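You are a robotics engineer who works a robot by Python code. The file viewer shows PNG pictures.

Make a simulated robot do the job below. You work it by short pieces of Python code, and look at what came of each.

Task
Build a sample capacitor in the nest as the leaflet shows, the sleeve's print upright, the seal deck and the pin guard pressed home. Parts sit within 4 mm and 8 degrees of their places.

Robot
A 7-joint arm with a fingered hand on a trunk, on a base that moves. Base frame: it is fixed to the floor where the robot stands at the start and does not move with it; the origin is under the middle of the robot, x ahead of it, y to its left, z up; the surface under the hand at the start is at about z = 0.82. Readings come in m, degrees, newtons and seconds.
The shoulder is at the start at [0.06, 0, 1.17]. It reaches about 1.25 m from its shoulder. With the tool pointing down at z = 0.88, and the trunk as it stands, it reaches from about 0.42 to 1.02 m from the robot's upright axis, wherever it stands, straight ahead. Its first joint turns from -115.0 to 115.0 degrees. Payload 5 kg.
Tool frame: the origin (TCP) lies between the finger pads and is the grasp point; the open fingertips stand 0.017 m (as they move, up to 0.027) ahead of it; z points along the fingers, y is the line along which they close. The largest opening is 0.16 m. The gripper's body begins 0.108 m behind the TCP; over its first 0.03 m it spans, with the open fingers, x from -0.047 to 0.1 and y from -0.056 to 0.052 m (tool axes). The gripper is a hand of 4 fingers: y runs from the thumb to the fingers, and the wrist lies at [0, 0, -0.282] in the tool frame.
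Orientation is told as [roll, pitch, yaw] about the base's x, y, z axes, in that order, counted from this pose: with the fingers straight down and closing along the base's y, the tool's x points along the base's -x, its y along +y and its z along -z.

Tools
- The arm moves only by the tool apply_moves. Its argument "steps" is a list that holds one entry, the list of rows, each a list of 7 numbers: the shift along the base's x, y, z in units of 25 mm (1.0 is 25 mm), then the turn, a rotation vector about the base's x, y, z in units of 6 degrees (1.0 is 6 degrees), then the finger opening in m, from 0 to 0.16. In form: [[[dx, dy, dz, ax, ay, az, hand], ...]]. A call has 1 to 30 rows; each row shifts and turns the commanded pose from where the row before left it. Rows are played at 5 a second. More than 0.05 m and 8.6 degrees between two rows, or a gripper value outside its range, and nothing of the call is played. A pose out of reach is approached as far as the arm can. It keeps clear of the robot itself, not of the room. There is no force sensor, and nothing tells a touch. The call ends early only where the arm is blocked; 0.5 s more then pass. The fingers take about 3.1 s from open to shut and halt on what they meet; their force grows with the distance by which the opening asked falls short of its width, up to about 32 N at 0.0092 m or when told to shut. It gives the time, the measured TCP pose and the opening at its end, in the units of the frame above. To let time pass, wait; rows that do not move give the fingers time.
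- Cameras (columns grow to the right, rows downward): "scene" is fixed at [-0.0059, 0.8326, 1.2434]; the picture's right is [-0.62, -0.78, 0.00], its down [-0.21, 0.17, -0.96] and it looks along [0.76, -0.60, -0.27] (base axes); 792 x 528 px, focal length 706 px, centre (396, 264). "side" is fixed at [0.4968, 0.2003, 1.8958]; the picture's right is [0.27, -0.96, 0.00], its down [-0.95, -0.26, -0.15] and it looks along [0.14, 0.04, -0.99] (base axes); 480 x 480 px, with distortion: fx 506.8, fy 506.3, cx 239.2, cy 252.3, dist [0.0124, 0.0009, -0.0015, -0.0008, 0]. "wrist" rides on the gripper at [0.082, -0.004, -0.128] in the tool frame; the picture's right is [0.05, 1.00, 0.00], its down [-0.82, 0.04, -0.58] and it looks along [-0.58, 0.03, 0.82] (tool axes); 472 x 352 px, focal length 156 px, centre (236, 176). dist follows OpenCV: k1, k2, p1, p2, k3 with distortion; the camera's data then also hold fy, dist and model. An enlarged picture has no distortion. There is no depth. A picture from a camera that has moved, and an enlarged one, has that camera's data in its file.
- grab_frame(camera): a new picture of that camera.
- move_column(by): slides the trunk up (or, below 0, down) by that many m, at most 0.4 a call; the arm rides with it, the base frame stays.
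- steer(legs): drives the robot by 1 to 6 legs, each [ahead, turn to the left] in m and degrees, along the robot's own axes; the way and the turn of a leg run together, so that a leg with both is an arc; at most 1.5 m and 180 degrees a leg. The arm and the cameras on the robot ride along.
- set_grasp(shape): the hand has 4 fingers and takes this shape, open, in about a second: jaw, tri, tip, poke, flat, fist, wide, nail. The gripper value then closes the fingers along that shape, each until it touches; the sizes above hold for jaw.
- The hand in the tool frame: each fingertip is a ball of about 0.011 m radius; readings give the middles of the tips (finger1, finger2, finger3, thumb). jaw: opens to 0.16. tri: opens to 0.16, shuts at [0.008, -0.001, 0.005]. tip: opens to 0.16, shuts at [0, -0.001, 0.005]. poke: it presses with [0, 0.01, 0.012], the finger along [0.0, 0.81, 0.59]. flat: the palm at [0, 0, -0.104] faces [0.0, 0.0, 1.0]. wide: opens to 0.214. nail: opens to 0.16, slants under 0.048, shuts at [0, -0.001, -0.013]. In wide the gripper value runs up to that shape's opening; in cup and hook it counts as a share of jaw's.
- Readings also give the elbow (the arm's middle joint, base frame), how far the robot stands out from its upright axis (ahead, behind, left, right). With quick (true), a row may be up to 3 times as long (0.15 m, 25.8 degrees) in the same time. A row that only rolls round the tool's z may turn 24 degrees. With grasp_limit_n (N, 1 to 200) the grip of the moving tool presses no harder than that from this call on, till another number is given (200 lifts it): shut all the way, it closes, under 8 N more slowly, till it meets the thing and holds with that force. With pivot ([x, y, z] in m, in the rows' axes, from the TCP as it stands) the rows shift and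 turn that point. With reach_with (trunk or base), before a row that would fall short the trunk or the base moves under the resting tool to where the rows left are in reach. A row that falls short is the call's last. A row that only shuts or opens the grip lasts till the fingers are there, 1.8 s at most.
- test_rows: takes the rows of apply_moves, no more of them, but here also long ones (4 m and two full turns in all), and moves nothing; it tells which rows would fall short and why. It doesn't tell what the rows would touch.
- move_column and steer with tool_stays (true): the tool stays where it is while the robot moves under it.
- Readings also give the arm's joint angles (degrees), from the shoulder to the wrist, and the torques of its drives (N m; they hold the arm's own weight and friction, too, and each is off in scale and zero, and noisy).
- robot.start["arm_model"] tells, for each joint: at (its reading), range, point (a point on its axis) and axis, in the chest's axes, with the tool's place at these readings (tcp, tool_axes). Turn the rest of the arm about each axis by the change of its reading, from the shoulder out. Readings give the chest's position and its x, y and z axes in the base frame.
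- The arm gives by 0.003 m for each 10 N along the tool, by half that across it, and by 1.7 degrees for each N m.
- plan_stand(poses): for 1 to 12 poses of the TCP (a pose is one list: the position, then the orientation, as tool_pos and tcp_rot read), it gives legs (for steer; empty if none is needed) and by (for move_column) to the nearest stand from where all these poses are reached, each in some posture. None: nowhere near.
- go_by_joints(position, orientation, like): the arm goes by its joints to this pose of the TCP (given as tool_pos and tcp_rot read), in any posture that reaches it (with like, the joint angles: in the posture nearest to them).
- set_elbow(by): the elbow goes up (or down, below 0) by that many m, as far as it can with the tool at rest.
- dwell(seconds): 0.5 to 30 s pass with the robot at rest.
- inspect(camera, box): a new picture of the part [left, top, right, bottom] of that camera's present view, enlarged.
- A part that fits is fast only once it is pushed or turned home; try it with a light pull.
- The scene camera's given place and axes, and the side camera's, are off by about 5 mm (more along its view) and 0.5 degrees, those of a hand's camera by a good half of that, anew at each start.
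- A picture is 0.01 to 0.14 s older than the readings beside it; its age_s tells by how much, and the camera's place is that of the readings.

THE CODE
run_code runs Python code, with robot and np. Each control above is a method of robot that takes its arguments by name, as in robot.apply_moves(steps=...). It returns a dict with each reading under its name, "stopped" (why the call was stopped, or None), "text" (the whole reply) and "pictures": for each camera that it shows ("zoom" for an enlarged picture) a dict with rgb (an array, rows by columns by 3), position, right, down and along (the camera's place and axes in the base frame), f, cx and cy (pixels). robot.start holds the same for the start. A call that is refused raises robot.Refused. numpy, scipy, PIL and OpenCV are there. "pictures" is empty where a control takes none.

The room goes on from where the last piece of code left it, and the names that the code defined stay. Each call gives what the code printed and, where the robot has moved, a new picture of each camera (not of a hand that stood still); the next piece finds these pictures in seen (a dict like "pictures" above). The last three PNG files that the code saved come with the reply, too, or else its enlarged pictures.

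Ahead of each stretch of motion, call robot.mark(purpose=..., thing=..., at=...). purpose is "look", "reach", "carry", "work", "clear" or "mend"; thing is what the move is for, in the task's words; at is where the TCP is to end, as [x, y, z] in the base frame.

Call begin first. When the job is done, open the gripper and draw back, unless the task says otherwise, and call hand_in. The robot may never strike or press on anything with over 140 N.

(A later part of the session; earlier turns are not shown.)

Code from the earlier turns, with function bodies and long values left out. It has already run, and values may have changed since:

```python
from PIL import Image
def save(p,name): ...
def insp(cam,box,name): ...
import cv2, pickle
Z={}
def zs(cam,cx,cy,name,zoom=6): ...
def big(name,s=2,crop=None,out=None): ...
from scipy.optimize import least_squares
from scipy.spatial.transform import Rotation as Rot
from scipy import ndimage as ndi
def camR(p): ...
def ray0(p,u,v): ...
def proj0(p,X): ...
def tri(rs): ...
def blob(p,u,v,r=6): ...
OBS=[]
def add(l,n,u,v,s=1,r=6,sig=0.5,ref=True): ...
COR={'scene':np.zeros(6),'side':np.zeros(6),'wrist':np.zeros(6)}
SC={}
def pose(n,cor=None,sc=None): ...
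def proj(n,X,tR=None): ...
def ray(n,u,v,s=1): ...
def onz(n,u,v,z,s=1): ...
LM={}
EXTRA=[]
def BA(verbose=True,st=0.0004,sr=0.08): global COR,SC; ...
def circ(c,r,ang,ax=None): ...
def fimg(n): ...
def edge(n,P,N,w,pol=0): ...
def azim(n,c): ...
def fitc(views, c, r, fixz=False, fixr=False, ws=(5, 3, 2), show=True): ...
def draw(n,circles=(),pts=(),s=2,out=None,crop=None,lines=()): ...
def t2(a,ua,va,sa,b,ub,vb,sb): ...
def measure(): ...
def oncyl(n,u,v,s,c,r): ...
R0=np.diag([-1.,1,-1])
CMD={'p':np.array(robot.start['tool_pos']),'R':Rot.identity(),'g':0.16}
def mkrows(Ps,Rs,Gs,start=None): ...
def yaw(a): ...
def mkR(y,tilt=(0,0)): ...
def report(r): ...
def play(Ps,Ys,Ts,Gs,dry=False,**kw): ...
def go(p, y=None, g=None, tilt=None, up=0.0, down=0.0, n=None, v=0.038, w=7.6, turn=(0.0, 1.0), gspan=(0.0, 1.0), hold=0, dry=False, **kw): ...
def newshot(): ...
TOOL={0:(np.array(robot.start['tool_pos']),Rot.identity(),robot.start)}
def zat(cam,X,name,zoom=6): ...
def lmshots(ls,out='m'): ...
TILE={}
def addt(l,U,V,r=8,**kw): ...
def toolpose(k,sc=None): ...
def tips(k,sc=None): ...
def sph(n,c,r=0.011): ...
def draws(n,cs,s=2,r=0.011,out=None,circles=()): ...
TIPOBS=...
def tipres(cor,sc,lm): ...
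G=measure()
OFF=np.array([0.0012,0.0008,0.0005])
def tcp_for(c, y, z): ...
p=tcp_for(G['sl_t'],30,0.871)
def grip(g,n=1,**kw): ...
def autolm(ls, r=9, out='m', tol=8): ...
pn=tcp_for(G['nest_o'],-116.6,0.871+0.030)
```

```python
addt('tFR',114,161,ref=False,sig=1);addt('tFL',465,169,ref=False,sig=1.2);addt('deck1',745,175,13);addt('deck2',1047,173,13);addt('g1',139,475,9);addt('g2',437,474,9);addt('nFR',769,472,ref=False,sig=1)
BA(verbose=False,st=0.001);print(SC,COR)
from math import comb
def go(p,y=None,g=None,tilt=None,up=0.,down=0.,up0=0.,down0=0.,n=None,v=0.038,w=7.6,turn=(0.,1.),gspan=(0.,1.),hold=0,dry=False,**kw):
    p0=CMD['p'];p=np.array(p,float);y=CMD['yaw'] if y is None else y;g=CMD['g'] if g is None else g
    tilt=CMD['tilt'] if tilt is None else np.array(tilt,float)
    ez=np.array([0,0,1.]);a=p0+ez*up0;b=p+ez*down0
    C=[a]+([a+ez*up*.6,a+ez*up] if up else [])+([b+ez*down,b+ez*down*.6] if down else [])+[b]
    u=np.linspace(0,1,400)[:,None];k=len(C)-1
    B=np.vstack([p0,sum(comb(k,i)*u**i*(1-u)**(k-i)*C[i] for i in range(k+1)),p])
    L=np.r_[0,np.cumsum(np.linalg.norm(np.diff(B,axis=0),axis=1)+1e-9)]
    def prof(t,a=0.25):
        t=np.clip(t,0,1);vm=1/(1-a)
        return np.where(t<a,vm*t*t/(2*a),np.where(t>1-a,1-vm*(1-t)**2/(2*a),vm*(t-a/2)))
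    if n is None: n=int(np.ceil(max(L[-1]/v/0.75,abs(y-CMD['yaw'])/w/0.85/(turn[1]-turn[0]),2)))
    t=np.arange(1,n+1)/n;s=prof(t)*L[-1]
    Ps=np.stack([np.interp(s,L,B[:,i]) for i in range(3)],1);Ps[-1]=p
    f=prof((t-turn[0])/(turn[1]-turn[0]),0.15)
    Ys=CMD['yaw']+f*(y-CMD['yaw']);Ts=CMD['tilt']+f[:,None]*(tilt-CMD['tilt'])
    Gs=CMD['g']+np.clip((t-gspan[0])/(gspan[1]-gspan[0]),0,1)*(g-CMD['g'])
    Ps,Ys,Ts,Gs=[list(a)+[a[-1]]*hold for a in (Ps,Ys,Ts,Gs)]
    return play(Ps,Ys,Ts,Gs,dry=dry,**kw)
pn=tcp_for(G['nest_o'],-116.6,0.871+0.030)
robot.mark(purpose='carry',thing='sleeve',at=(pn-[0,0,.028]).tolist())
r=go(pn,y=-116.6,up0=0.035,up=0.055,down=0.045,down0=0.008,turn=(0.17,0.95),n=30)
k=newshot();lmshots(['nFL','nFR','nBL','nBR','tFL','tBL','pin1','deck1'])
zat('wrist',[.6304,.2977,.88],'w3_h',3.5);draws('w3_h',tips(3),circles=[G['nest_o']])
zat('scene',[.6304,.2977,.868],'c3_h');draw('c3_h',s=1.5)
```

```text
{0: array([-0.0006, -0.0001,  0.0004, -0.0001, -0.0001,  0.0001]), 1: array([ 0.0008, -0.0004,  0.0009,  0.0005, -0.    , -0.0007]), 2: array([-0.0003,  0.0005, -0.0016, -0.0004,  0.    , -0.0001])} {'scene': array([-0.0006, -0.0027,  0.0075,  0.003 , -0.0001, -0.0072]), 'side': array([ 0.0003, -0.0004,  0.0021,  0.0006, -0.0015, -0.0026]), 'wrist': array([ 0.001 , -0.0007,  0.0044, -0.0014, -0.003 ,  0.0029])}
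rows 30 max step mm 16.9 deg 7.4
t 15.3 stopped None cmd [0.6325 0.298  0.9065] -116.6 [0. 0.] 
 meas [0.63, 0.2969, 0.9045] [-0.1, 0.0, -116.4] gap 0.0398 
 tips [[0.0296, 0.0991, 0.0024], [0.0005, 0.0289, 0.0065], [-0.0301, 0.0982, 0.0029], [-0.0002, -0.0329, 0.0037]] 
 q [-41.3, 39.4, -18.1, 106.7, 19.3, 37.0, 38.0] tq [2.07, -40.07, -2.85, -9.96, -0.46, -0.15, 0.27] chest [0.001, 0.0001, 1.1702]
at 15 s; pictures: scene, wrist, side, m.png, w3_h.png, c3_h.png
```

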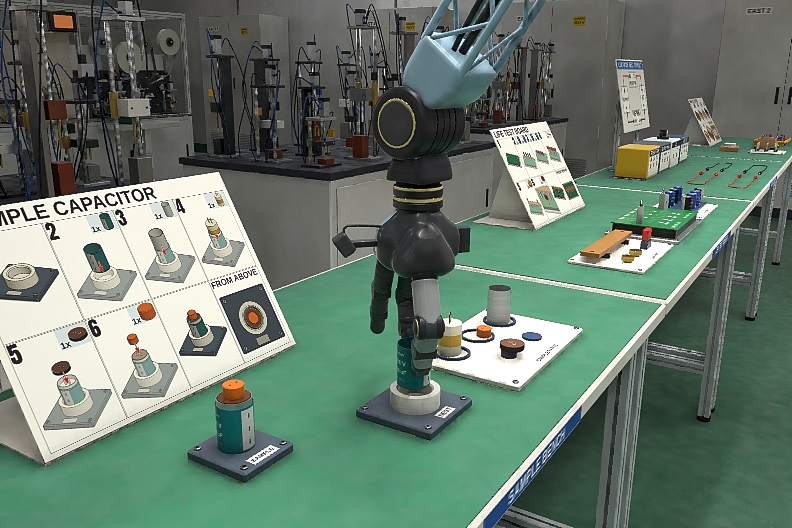

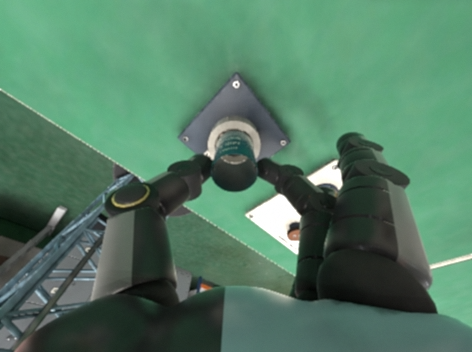

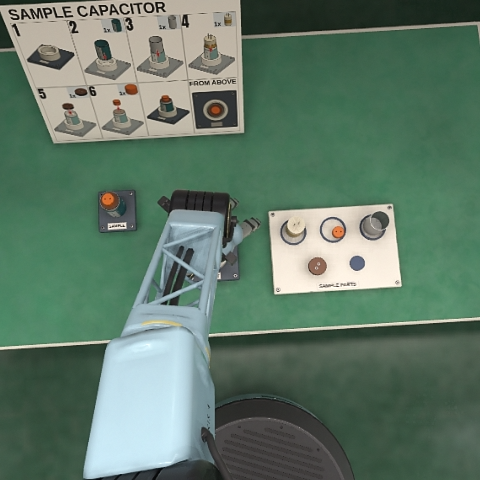

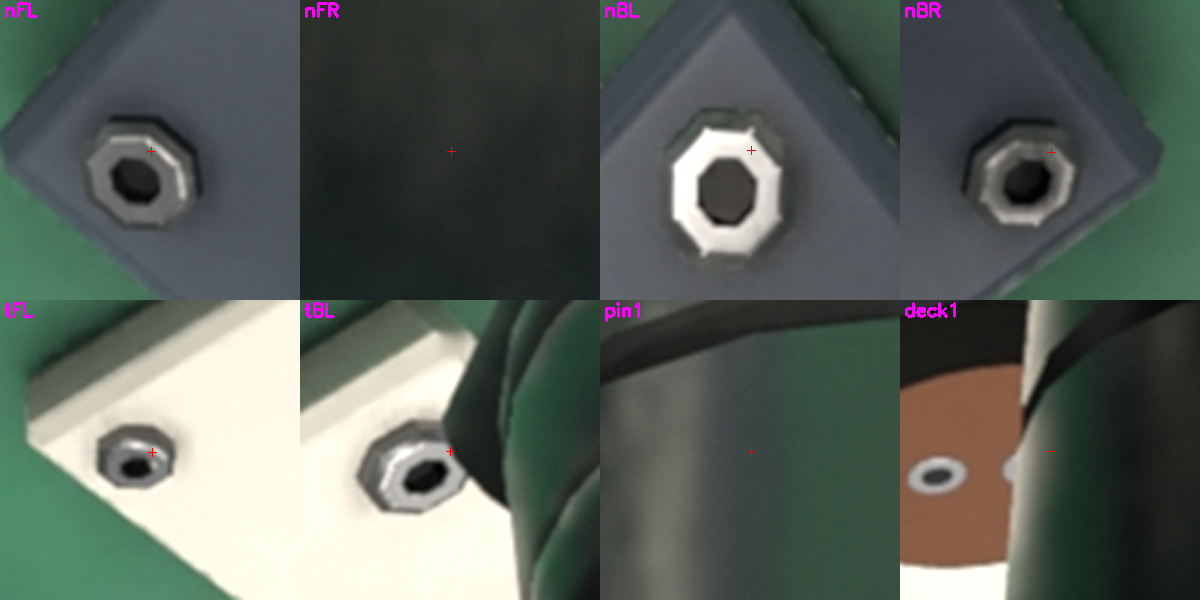

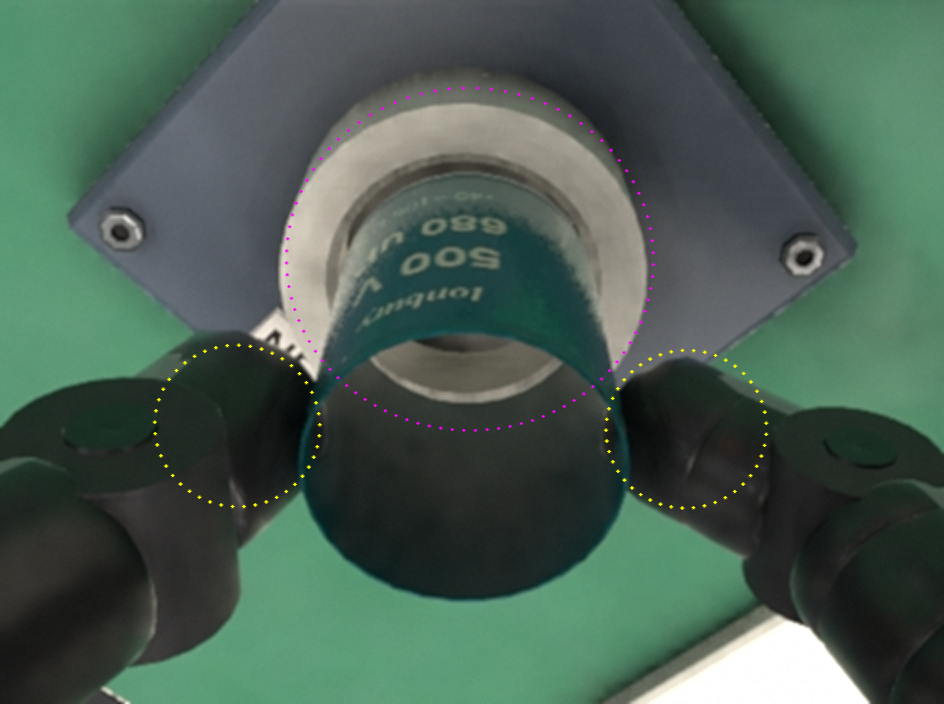

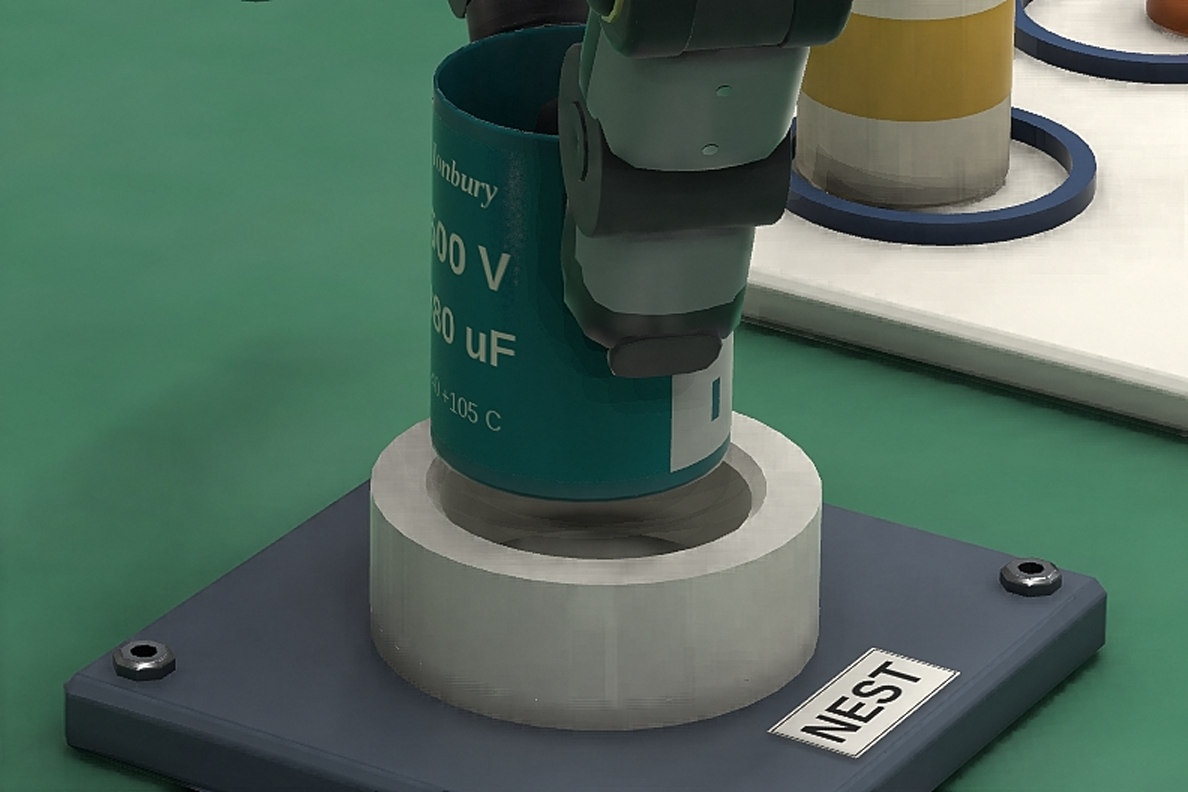

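```python
addt('nFL',136,181,12);addt('nBL',727,191,16);addt('nBR',1026,183,12,ref=False,sig=.7);addt('tFL',135,468,9);addt('tBL',425,477,ref=False,sig=.8);addt('deck2',937,476,ref=False,sig=.7) if False else None
n,x0,y0,i=TILE['deck1'];add('deck2',n,x0+37/3,y0+176/3,1,ref=False,sig=.7)
BA(verbose=False,st=0.001);print({k:(v[:3]*1e3,np.degrees(v[3:])) for k,v in SC.items()},COR)
import io,contextlib
def remeasure():
    global G
    with contextlib.redirect_stdout(io.StringIO()): G=measure()
remeasure();print('nest',G['nest_o'])
def cylpts(x,feat,n):
    # x: bottom centre(3), tilt rotvec(2)
    R=Rot.from_rotvec([x[3],x[4],0]);c=x[:3]
    if feat[0]=='c':   # ('c',h,r,angles)
        _,h,r,a=feat;a=np.radians(a);return c+R.apply(np.c_[r*np.cos(a),r*np.sin(a),h+0*a])
    _,hs,r,side=feat   # silhouette
    t=R.inv().apply(pose(n)[0]-c);D=np.hypot(t[0],t[1]);a=np.arctan2(t[1],t[0])+side*np.arccos(r/D)
    return c+R.apply(np.c_[r*np.cos(a)+0*hs,r*np.sin(a)+0*hs,hs])
def fitcyl(spec,x,ws=(6,3,2),prior=None,pts=(),show=True):
    # spec: (name,'c',h,r,a0,a1,pol) or (name,'s',h0,h1,r,side,pol)
    x=np.array(x,float)
    for w in ws:
        D=[]
        for sp in spec:
            n=sp[0]
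            if sp[1]=='c':
                ang=azim(n,x[:3])+np.arange(sp[4],sp[5],3.);f=('c',sp[2],sp[3],ang);f2=('c',sp[2],sp[3],ang+.5);hc=sp[2]
            else:
                hs=np.linspace(sp[2],sp[3],max(4,int((sp[3]-sp[2])/.001)));f=('s',hs,sp[4],sp[5]);f2=('s',hs+.0005,sp[4],sp[5]);hc=hs.mean()
            P=proj(n,cylpts(x,f,n));T=proj(n,cylpts(x,f2,n))-P
            N=np.c_[T[:,1],-T[:,0]];N/=np.linalg.norm(N,axis=1)[:,None]
            N*=np.sign(((P-proj(n,cylpts(x,('c',hc,0,np.zeros(1)),n)))*N).sum(1))[:,None]
            E,ok=edge(n,P,N,w,sp[6]);D.append((n,f,E,N,ok))
        def parts(y): return [((proj(n,cylpts(y,f,n))-E)*N).sum(1)[ok] for n,f,E,N,ok in D]
        def res(y): return np.concatenate(parts(y)+([prior(y)] if prior else []))
        s=least_squares(res,x,x_scale=1e-3,loss='cauchy',f_scale=0.7);x=s.x
    if show:
        print('bottom',x[:3],'tilt deg',np.degrees(x[3:5]))
        print('  res',[(len(p),round(float(np.median(p)),2),round(float(np.median(np.abs(p-np.median(p)))),2)) if len(p) else None for p in parts(x)])
    return x
def drawcyl(n,x,rings,s=2,out=None,extra=(),pts=()):
    draw(n,extra,pts=pts,s=s,out=out);im=np.array(Image.open((out or n)+'.png'))
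    for h,r in rings:
        for q in proj(n,cylpts(x,('c',h,r,np.arange(0,360,5.)),n))*s-.5: cv2.circle(im,(int(round(q[0]*16)),int(round(q[1]*16))),16,(255,255,0),-1,cv2.LINE_AA,4)
    Image.fromarray(im).save((out or n)+'.png')
RS=.0212;HS=.0538
zat('wrist',[.6304,.2977,.882],'w3_s',4.6)
x=fitcyl([('c3_h','c',0,RS,-75,75,0),('c3_h','s',.002,.05,RS,-1,0),('c3_h','c',HS,RS,190,265,0),('w3_s','c',HS,RS,120,240,0),('w3_s','c',0,RS,-60,60,0),('w3_s','s',.004,.03,RS,1,0),('w3_s','s',.004,.03,RS,-1,0)],[.632,.2985,.8605,0,0],ws=(9,5,3,2))
drawcyl('c3_h',x,[(0,RS),(HS,RS)],1.5,extra=[G['nest_o']]);drawcyl('w3_s',x,[(0,RS),(HS,RS)],2,extra=[G['nest_o']])
print('offset mm',(x[:3]-G['nest_o'][:3])*1e3,'stripe',oncyl('c3_h',716,400,1.5,x,RS),'tool',toolpose(3)[0])
```

```text
{0: (array([-0.8203, -0.4674,  0.4367]), array([-0.0108, -0.004 ,  0.0044])), 1: (array([ 0.4042, -0.5967,  1.0314]), array([ 0.0264,  0.0017, -0.0396])), 2: (array([-0.7666,  0.3566, -1.4777]), array([-0.022 ,  0.0093, -0.008 ])), 3: (array([ 1.0747,  0.8108, -0.2136]), array([ 0.0113, -0.0115,  0.0262]))} {'scene': array([-0.0003, -0.0028,  0.0074,  0.003 ,  0.0003, -0.0072]), 'side': array([ 0.0001,  0.0002,  0.002 ,  0.0004, -0.0013, -0.0022]), 'wrist': array([ 0.0013, -0.0009,  0.0041, -0.0013, -0.0033,  0.0032])}
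nest [0.6299 0.2973 0.8542 0.0318]
bottom [0.6314 0.299  0.8612] tilt deg [0.2592 0.4323]
  res [(50, 0.51, 0.44), (48, 0.17, 0.17), (25, 0.35, 0.58), (40, 1.25, 0.19), (40, -0.07, 0.4), (26, -0.07, 0.43), (26, 1.27, 0.42)]
offset mm [1.4795 1.696  6.9431] stripe (np.float64(201.9), np.float64(0.8719)) tool [0.6325 0.2969 0.9067]
at 15 s; pictures: c3_h.png, w3_s.png
```

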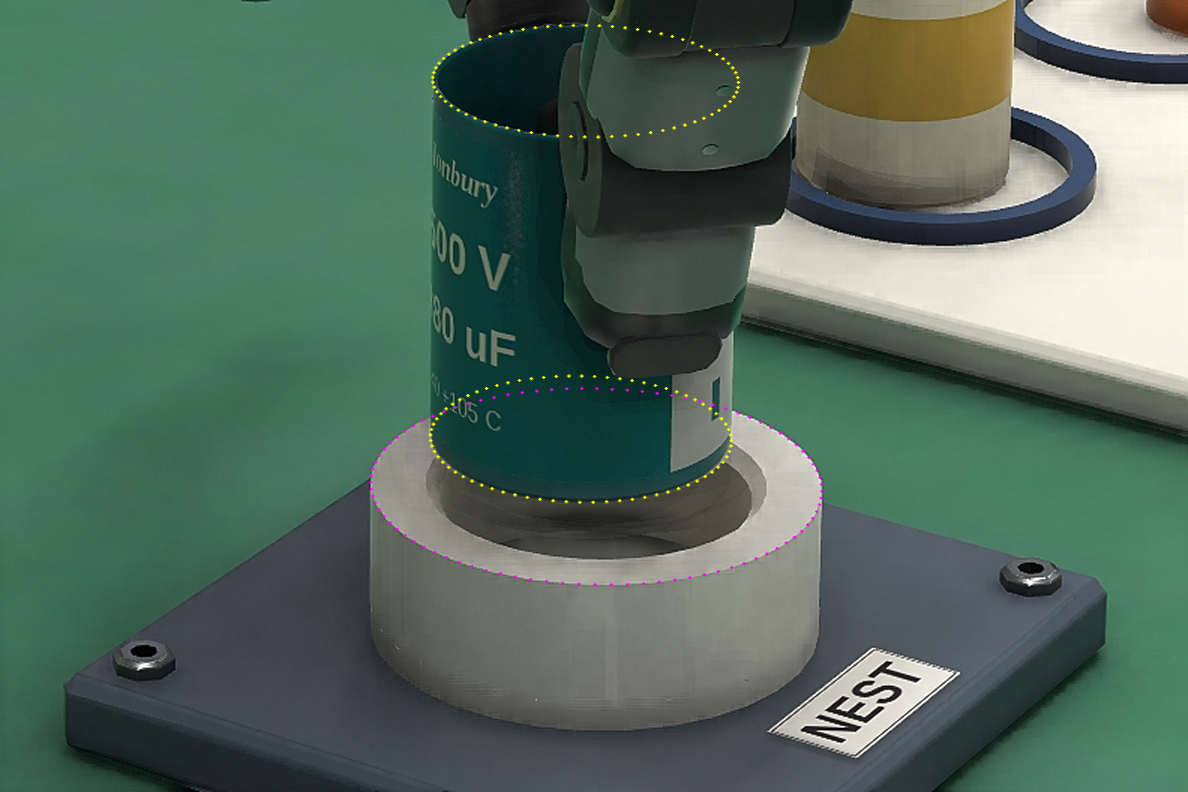

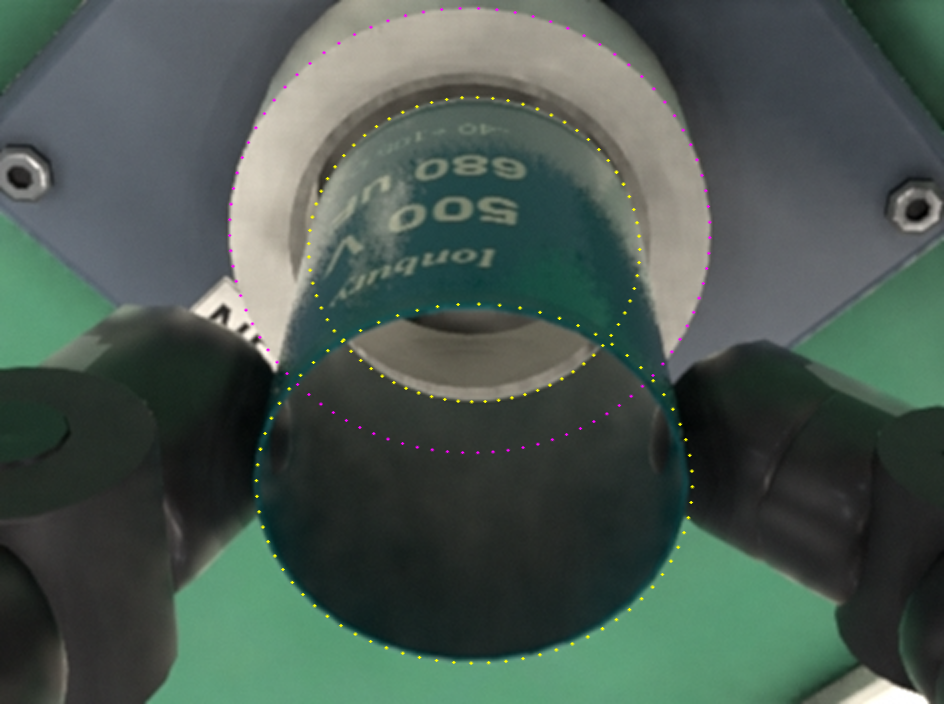

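```python
p=CMD['p']+[-.00155,-.00165,-.029]
robot.mark(purpose='carry',thing='sleeve',at=p.tolist())
p0=CMD['p'].copy()
dz=[.001,.003,.006,.010,.015,.020,.024,.027,.0285,.029];fx=[.5,.9,1,1,1,1,1,1,1,1]
r=play([p0+[-.00155*f,-.00165*f,-z] for z,f in zip(dz,fx)],[-116.6-2.8*f for f in fx],[CMD['tilt']]*10,[0.]*10)
def look(tag,X,zw=4.6,ls=None):
    k=newshot();zat('scene',X,'c%d_%s'%(k,tag));zat('wrist',X,'w%d_%s'%(k,tag),zw)
    if ls: lmshots(ls)
    return k
k=look('s',[.63,.2973,.862])
x=fitcyl([('c4_s','s',.026,.05,RS,-1,0),('c4_s','c',HS,RS,190,265,0)],[.6299,.2973,.8322,0,0],prior=lambda y:np.r_[(y[:2]-G['nest_o'][:2])/.001,y[3:]/.005])
drawcyl('c4_s',x,[(HS,RS)],1.5);big('w4_s')
```

```text
rows 10 max step mm 5.0 deg 1.4
t 17.4 stopped None cmd [0.6309 0.2964 0.8775] -119.4 [0. 0.] 
 meas [0.6285, 0.2957, 0.8792] [-0.1, 0.0, -119.0] gap 0.0401 
 tips [[0.0296, 0.0991, 0.0024], [0.0005, 0.0289, 0.0065], [-0.0301, 0.0982, 0.0029], [-0.0002, -0.0329, 0.0037]] 
 q [-40.9, 41.6, -17.6, 106.9, 20.8, 34.7, 39.3] tq [1.95, -38.84, -2.88, -8.11, -0.5, -0.24, 0.35] chest [0.0007, -0.0, 1.1703]
bottom [0.6298 0.297  0.8354] tilt deg [-0.6813  0.0688]
  res [(24, 0.0, 0.31), (25, -0.01, 0.07)]
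at 17 s; pictures: scene, wrist, side, c4_s.png, w4_s.png
```

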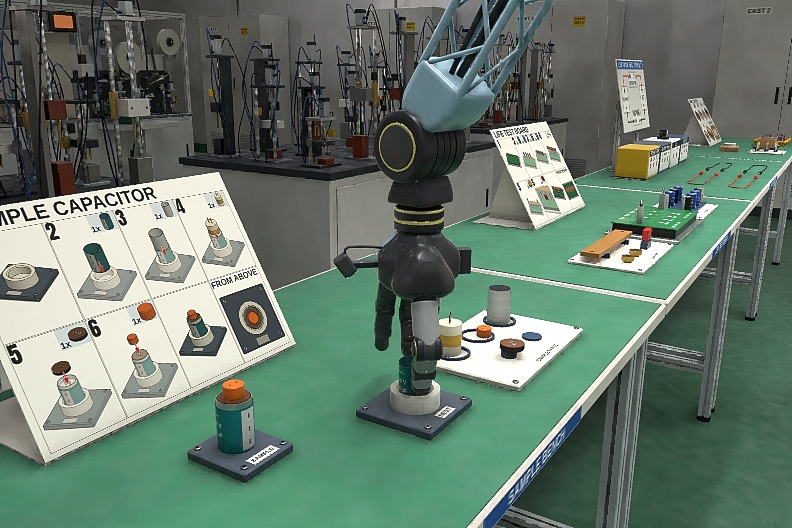

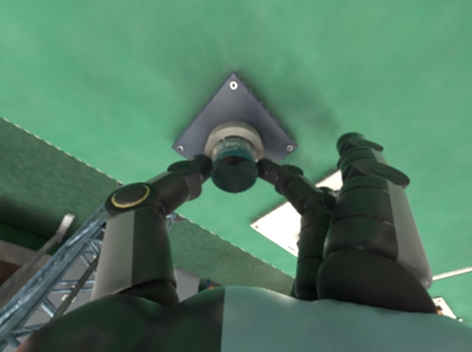

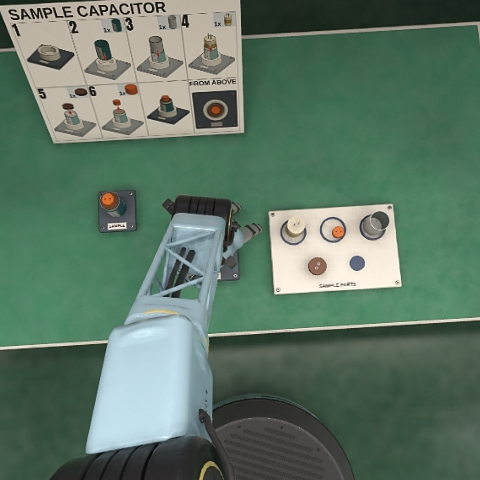

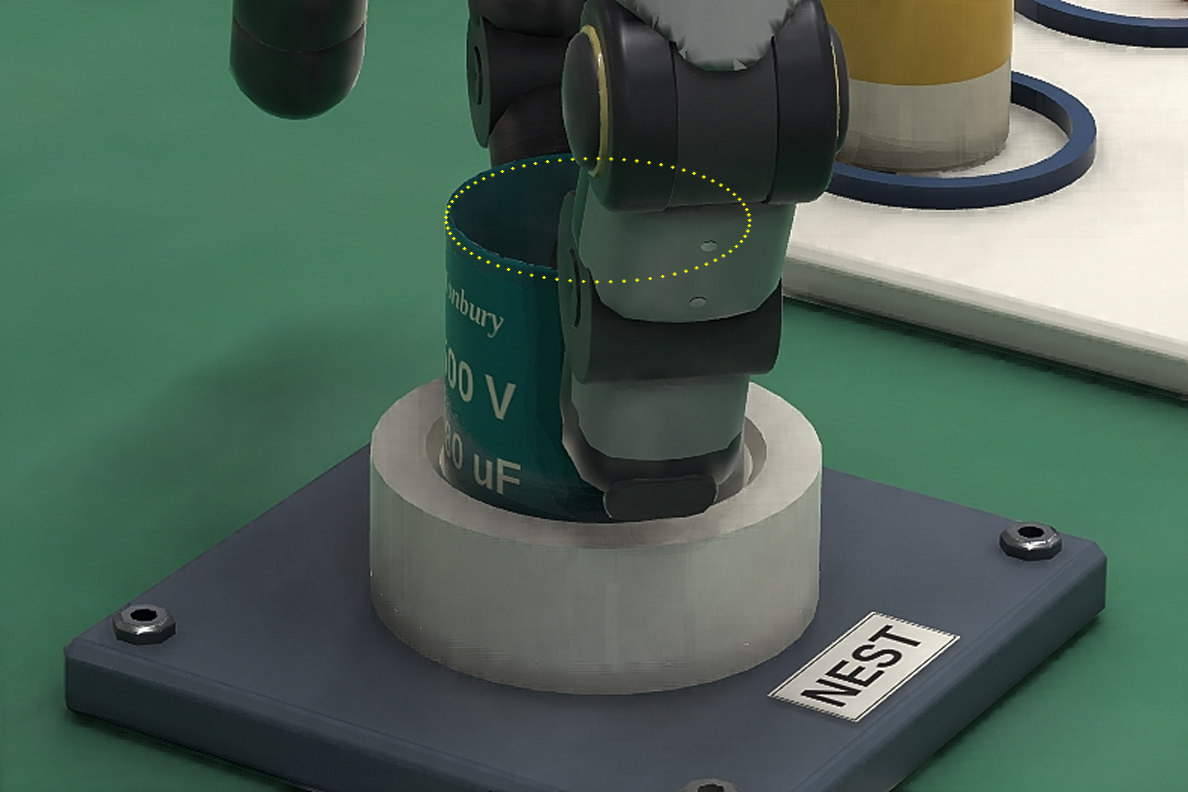

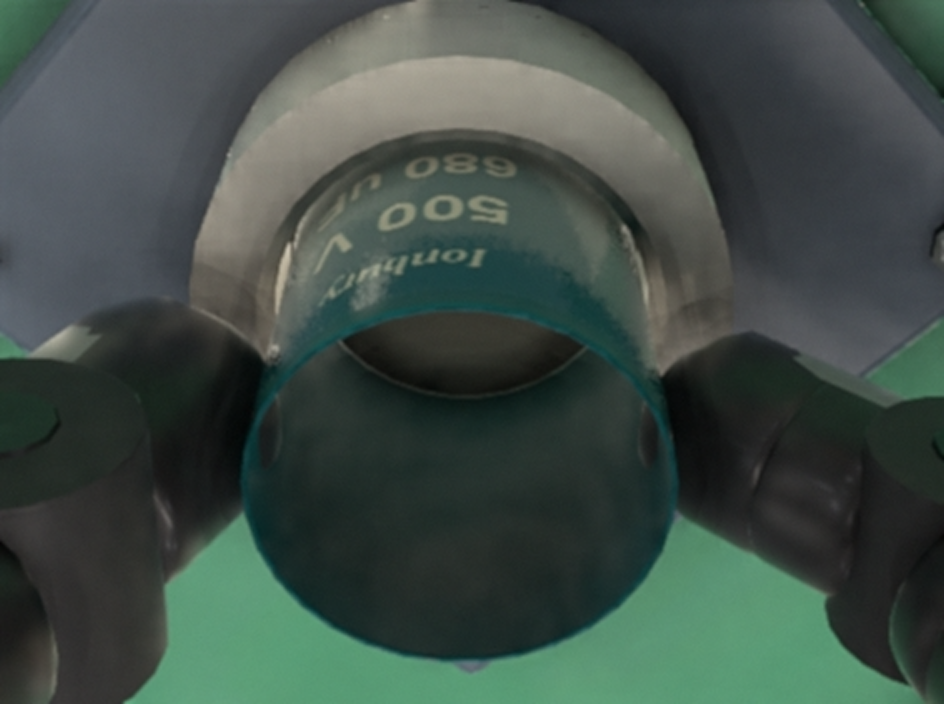

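```python
c=G['nest_o']
print('floor',oncyl.__name__,end=' ')
def farwall(n,u,v,s,c,r):
    o,d=ray(n,u,v,s);p=o[:2]-c[:2];e=d[:2];a=e@e;b=p@e;cc=p@p-r*r;t=(-b+np.sqrt(b*b-a*cc))/a;return (o+t*d)[2]
print(farwall('cN',605,288,1.5,c,.022),farwall('sN',466,357,2,c,.022),'top',c[2])
lmshots(['nFL','nBL','nBR','tFL'])
def autoadd(ls,r=14,tol=14,sig=.6):
    for l in ls:
        n=TILE[l][0];u,v=proj(n,LM[l])[0]
        g=ndi.gaussian_filter(np.asarray(Z[n]['rgb']).astype(float).mean(2),3)
        g2=ndi.gaussian_filter(np.asarray(Z[n]['rgb']).astype(float).mean(2),9)
        yy,xx=np.mgrid[:g.shape[0],:g.shape[1]];m=np.hypot(xx-u,yy-v)<tol
        i=np.argmin(np.where(m,g-g2,1e9));b=blob(Z[n],xx.flat[i]+.5,yy.flat[i]+.5,r)
        if b is not None: b=blob(Z[n],b[0],b[1],r)
        if b is None: print('no blob',l);continue
        print(l,'shift',np.round(np.array(b)-[u,v],1));OBS.append((l,n,b[0],b[1],sig))
autoadd(['nFL','nBL','nBR'],r=17,tol=20)
BA(verbose=False,st=0.001);remeasure()
def offsets():
    for k in sorted(SC):
        t,R=toolpose(k);print(k,'real-cmd mm',(t-TOOL[k][0])*1e3,'real-read',(t-TOOL[k][2]['tool_pos'])*1e3,'rot err',np.degrees(Rot.from_matrix(R@(TOOL[k][1].as_matrix()@R0).T).as_rotvec()))
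offsets()
x=fitcyl([('c4_s','s',.026,.05,RS,-1,0),('c4_s','c',HS,RS,190,300,0),('w4_s','c',HS,RS,120,240,0),('w4_s','s',.022,.034,RS,1,0),('w4_s','s',.022,.034,RS,-1,0)],np.r_[G['nest_o'][:2],.836,0,0],prior=lambda y:np.r_[(y[:2]-G['nest_o'][:2])/.001,y[3:]/.005])
print(G['nest_o'],G['can_t'],G['can_ti'])
```

```text
floor oncyl 0.8362721513484834 0.8382316606561808 top 0.854243545502137
nFL shift [0.8 6.8]
no blob nBL
nBR shift [-6.   7.7]
0 real-cmd mm [-0.7775 -1.059  -0.0085] real-read [-0.7775 -1.059  -0.0085] rot err [-0.0085 -0.001   0.0017]
1 real-cmd mm [-1.3534 -1.5351  0.2552] real-read [-0.2534 -0.6351  0.9552] rot err [ 0.1394  0.0201 -0.2297]
2 real-cmd mm [-0.8757 -0.2203 -0.1501] real-read [-0.3371  1.0623  2.0499] rot err [ 0.1071 -0.0163 -0.2244]
3 real-cmd mm [-0.4412 -1.542  -0.0274] real-read [ 2.0325 -0.3943  1.9726] rot err [0.0631 0.0003 0.1438]
4 real-cmd mm [-0.1429 -1.3565  2.6275] real-read [ 2.2808 -0.6588  0.9275] rot err [ 0.1964 -0.0812  0.208 ]
bottom [0.6298 0.2975 0.8359] tilt deg [ 0.3351 -0.0999]
  res [(24, 0.74, 0.45), (37, -0.36, 0.58), (40, 0.33, 0.24), (12, -0.41, 0.78), (12, 1.03, 0.53)]
[0.6296 0.297  0.8541 0.0318] [ 0.7818 -0.0143  0.8898  0.0197] [ 0.7819 -0.0144  0.8902  0.019 ]
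at 17 s; pictures: m.png
```

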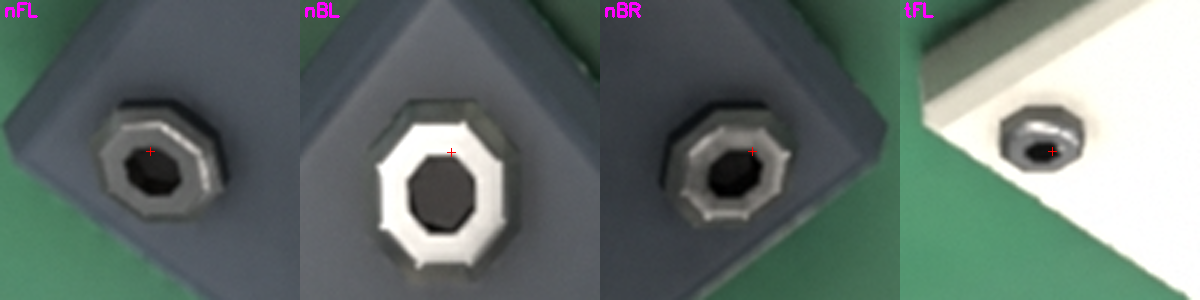

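```python
OFF=np.array([0.0008,0.0011,0.0])
robot.mark(purpose='clear',thing='sleeve',at=(CMD['p']+[0,0,.035]).tolist())
r=grip(0.056)
p=tcp_for(G['can_ti'],-119.4,G['can_ti'][2]-0.005)
robot.mark(purpose='reach',thing='can',at=p.tolist())
r=go(p,up0=0.035,up=0.04,down=0.035,down0=0.028,v=0.035)
k=newshot();lmshots(['tBR','tBL','g1','g2','tFR','deck1','deck2','tFL'])
zat('wrist',G['can_ti'][:3],'w5_h',4);draws('w5_h',tips(5),circles=[G['can_ti']])
zat('scene',[.63,.2973,.865],'c5_n');zat('side',[.63,.2973,.88],'s5_n');big('s5_n')
```

```text
rows 1 max step mm 0.0 deg 0.0
t 19.1 stopped None cmd [0.6309 0.2964 0.8775] -119.4 [0. 0.] 
 meas [0.6284, 0.2952, 0.878] [-0.1, 0.0, -119.0] gap 0.0562 
 tips [[0.0297, 0.1257, -0.0152], [-0.0004, 0.0374, 0.0059], [-0.0297, 0.1239, -0.0138], [0.0001, -0.0404, 0.0038]] 
 q [-40.9, 41.7, -17.6, 106.9, 20.8, 34.6, 39.3] tq [1.95, -40.85, -3.02, -9.28, -0.52, -0.1, 0.32] chest [0.0009, 0.0001, 1.1702]
rows 17 max step mm 33.8 deg 0.0
t 22.9 stopped None cmd [ 0.7836 -0.0138  0.8902] -119.4 [0. 0.] 
 meas [0.7833, -0.0134, 0.8882] [-0.1, 0.0, -119.0] gap 0.0563 
 tips [[0.0297, 0.1257, -0.0152], [-0.0004, 0.0374, 0.0059], [-0.0306, 0.1247, -0.0146], [0.0001, -0.0404, 0.0038]] 
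 q [-12.2, 47.1, -19.2, 93.2, 20.7, 43.3, 12.6] tq [2.24, -45.85, -3.82, -10.35, -0.48, -0.13, 0.27] chest [0.0007, 0.0011, 1.1686]
out tBL
at 23 s; pictures: scene, wrist, side, m.png, w5_h.png, s5_n.png
```

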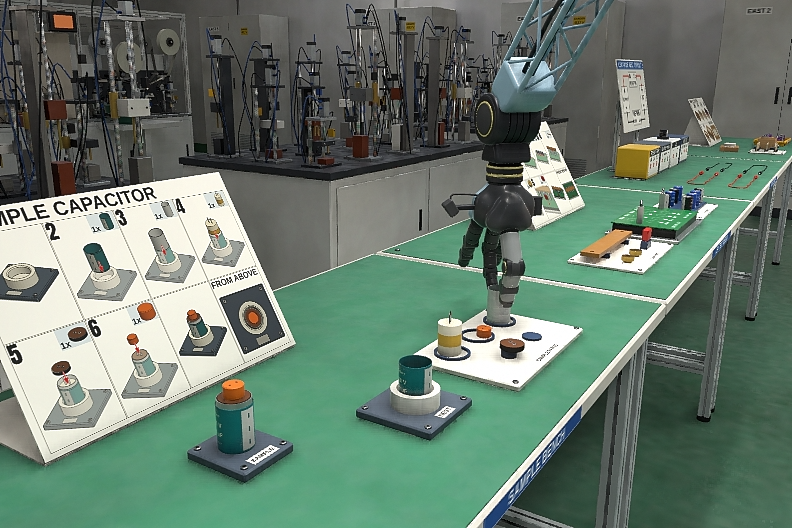

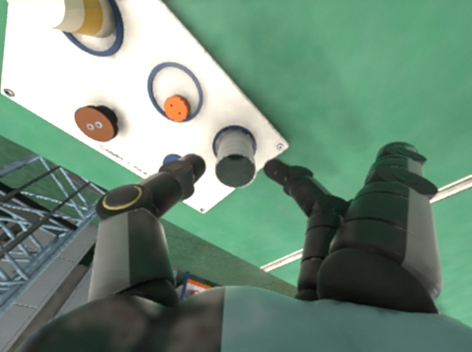

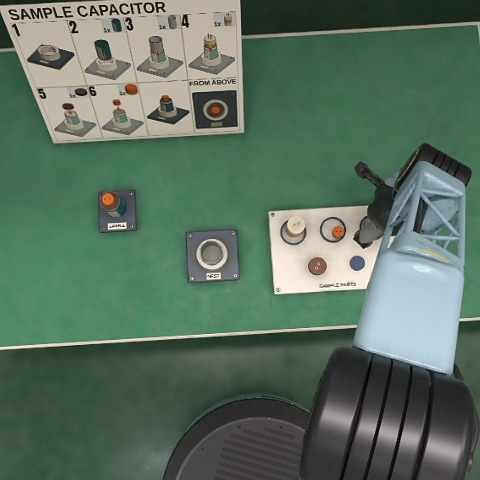

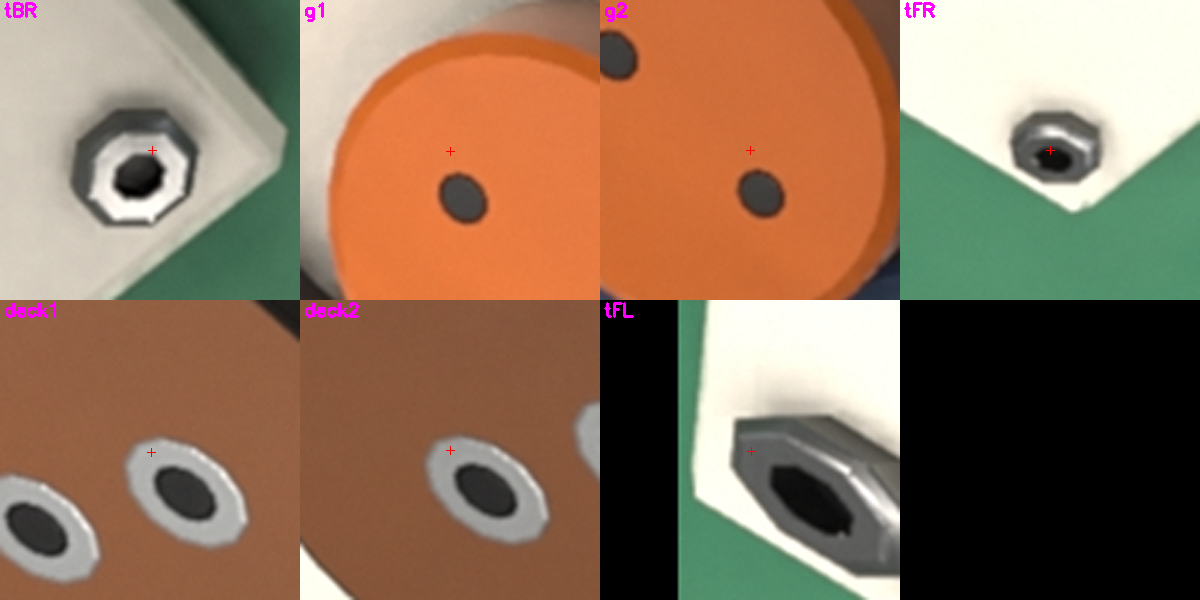

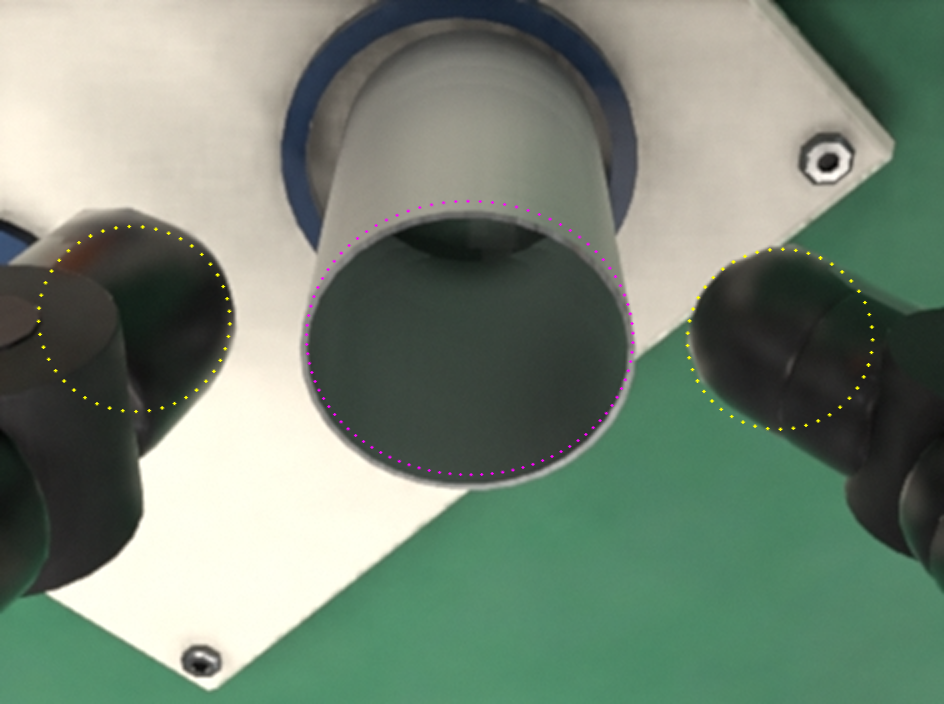

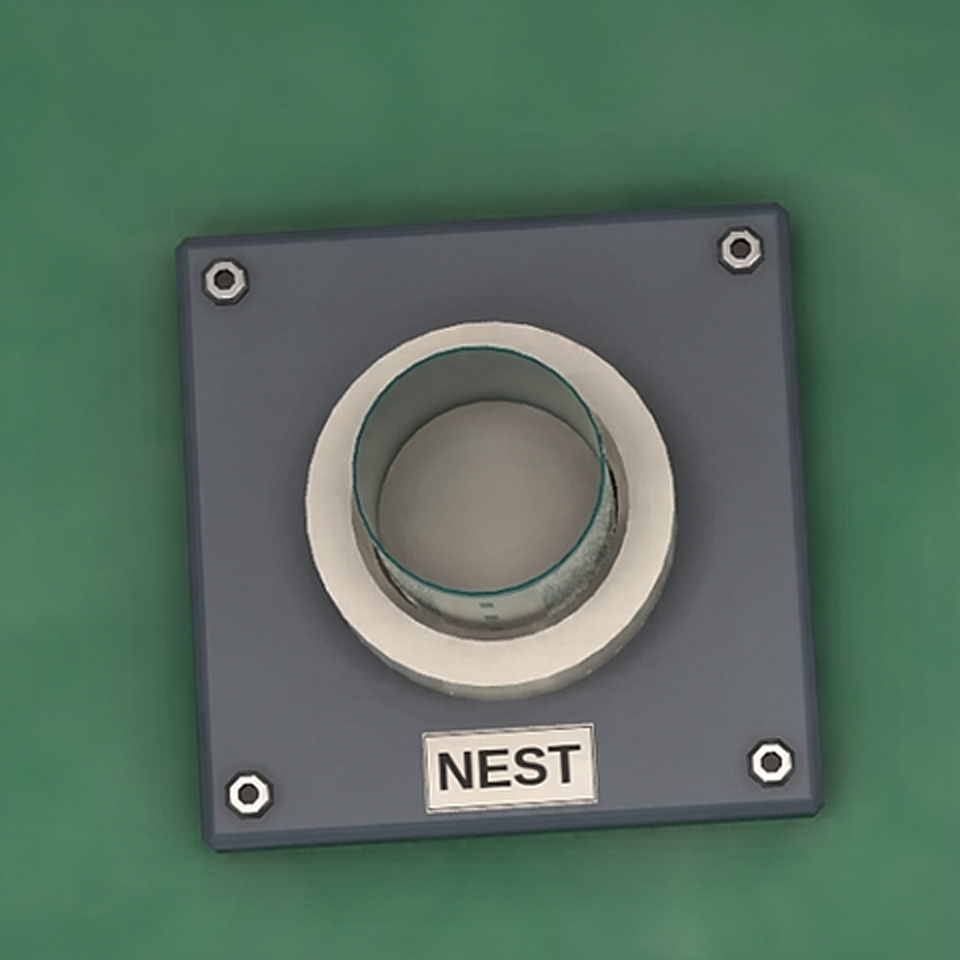

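```python
addt('tBR',139,176,ref=False,sig=.7);addt('g1',463,198,13);addt('g2',761,193,13);addt('tFR',1053,159,ref=False,sig=.7);addt('deck1',186,493,16);addt('deck2',486,490,16);addt('tFL',811,500,ref=False,sig=1.5)
BA(verbose=False,st=0.001);remeasure();offsets()
def intool(k,X):
    t,R=toolpose(k);return (np.asarray(X)-t)@R
cw=fitc([('w5_h',0,360,1),('sB',0,360,1)],G['can_ti'][:3],G['can_ti'][3]);print('can top in tool',intool(5,cw[:3])*1e3,intool(5,G['can_ti'][:3])*1e3)
SLI=fitc([('s5_n',0,360,0),('c5_n',100,260,1)],np.r_[G['nest_o'][:2],.89],.0209)
SLO=fitc([('s5_n',100,260,1),('c5_n',100,260,1)],SLI[:3],.0212)
print((SLO[:3]-G['nest_o'][:3])*1e3,'stripe',oncyl('s5_n',487,605,2,SLO,RS))
draw('c5_n',[SLO],s=1.5)
```

```text
0 real-cmd mm [-0.621  -0.7195 -0.0234] real-read [-0.621  -0.7195 -0.0234] rot err [-0.0008  0.0013  0.008 ]
1 real-cmd mm [-1.6313 -1.9084  0.0019] real-read [-0.5313 -1.0084  0.7019] rot err [ 0.1363  0.0262 -0.2267]
2 real-cmd mm [-1.1327 -0.578  -0.4608] real-read [-0.5942  0.7046  1.7392] rot err [ 0.1033 -0.0114 -0.2217]
3 real-cmd mm [-0.6931 -1.9668 -0.2842] real-read [ 1.7806 -0.8191  1.7158] rot err [0.0695 0.0012 0.1454]
4 real-cmd mm [-0.4056 -1.7594  2.3787] real-read [ 2.0181 -1.0618  0.6787] rot err [ 0.1923 -0.0772  0.2092]
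5 real-cmd mm [-0.8396 -0.4437  0.159 ] real-read [-0.5451 -0.8239  2.1681] rot err [0.0813 0.1082 0.2042]
c [ 0.7814 -0.0151  0.89  ] dia 38.09 med res 0.10 242
can top in tool [-1.4066 -0.7251  0.3695] [-1.4076 -0.7258  0.3577]
c [0.6296 0.2969 0.8895] dia 42.44 med res 0.16 176
c [0.6297 0.2969 0.8896] dia 42.34 med res 0.17 110
[ 0.2232 -0.0097 35.6791] stripe (np.float64(198.1), np.float64(0.8784))
at 23 s; pictures: c5_n.png
```

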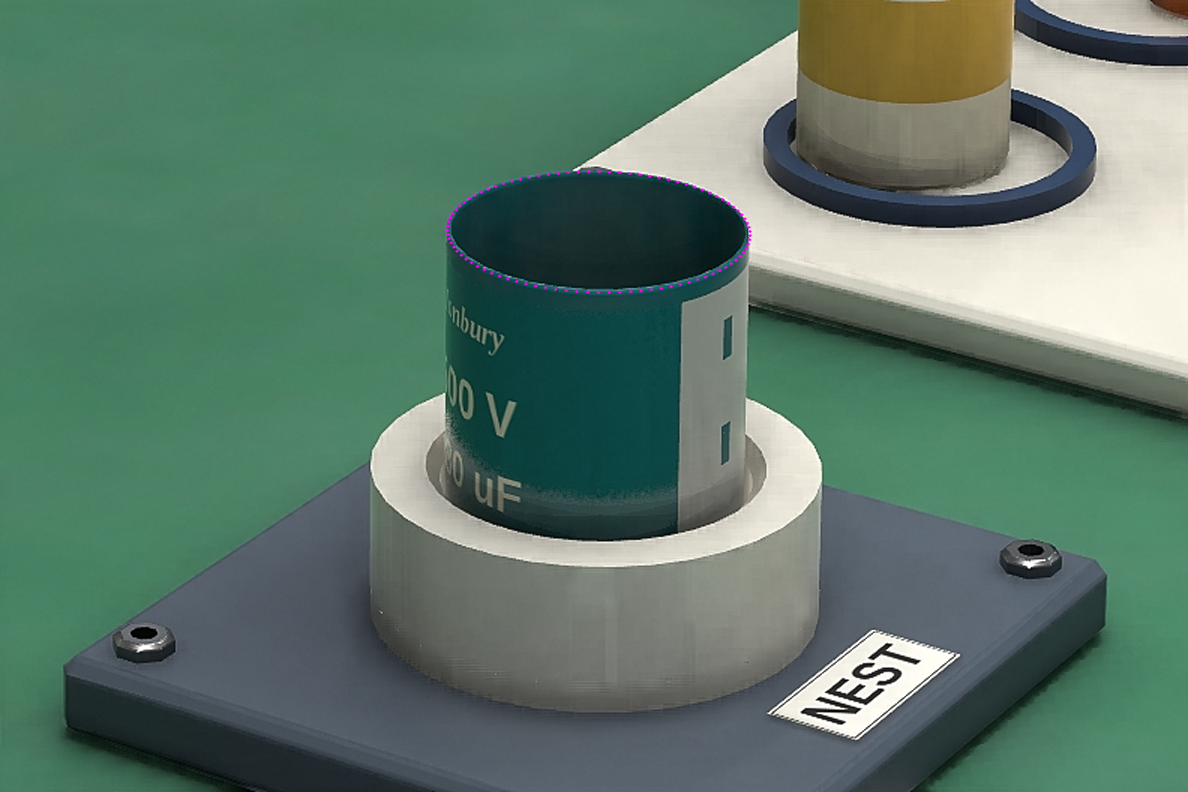

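```python
x3=fitcyl([('c3_h','c',0,RS,-75,75,0),('c3_h','s',.002,.05,RS,-1,0),('c3_h','c',HS,RS,190,265,0),('w3_s','c',HS,RS,120,240,0),('w3_s','c',0,RS,-60,60,0),('w3_s','s',.004,.03,RS,1,0),('w3_s','s',.004,.03,RS,-1,0)],[.631,.2985,.861,0,0],ws=(9,5,3,2))
sc_=intool(3,cylpts(x3,('c',.042,0,np.zeros(1)),'c3_h')[0]);print('sleeve axis in tool',sc_*1e3)
t,R=toolpose(5);e=intool(5,cw[:3])-[0,sc_[1],0];e[2]=0;d=R@e;print('shift',d*1e3)
robot.mark(purpose='reach',thing='can',at=(CMD['p']+d).tolist())
p=CMD['p']+d
r=play([p,p],[CMD['yaw']]*2,[CMD['tilt']]*2,[0.05,0.0],grasp_limit_n=8)
k=newshot();zat('wrist',G['can_ti'][:3],'w6_h',4);draws('w6_h',tips(6),circles=[G['can_ti']])
lmshots(['tBR','g1','g2','tFR','deck1','deck2'])
```

```text
bottom [0.6309 0.2986 0.8609] tilt deg [0.1805 0.3475]
  res [(50, 0.61, 0.54), (48, 0.22, 0.16), (25, 0.16, 0.61), (40, 1.07, 0.18), (40, -0.1, 0.4), (26, -0.0, 0.48), (26, 1.08, 0.59)]
sleeve axis in tool [ 1.8867 -1.6025  3.3524]
shift [ 0.0798 -1.6559 -0.0025]
rows 2 max step mm 1.7 deg 0.0
t 24.9 stopped None cmd [ 0.7837 -0.0154  0.8902] -119.4 [0. 0.] 
 meas [0.7825, -0.0163, 0.8889] [-0.1, 0.0, -119.0] gap 0.0359 
 tips [[0.0308, 0.1094, -0.0002], [0.0002, 0.0279, 0.0063], [-0.0299, 0.1099, -0.0027], [0.0002, -0.0308, 0.0035]] 
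 q [-12.0, 47.1, -19.2, 93.2, 20.7, 43.2, 12.4] tq [1.89, -45.24, -3.84, -10.79, -0.46, -0.11, 0.34] chest [0.0006, 0.0011, 1.1686]
at 25 s; pictures: scene, wrist, side, w6_h.png, m.png
```

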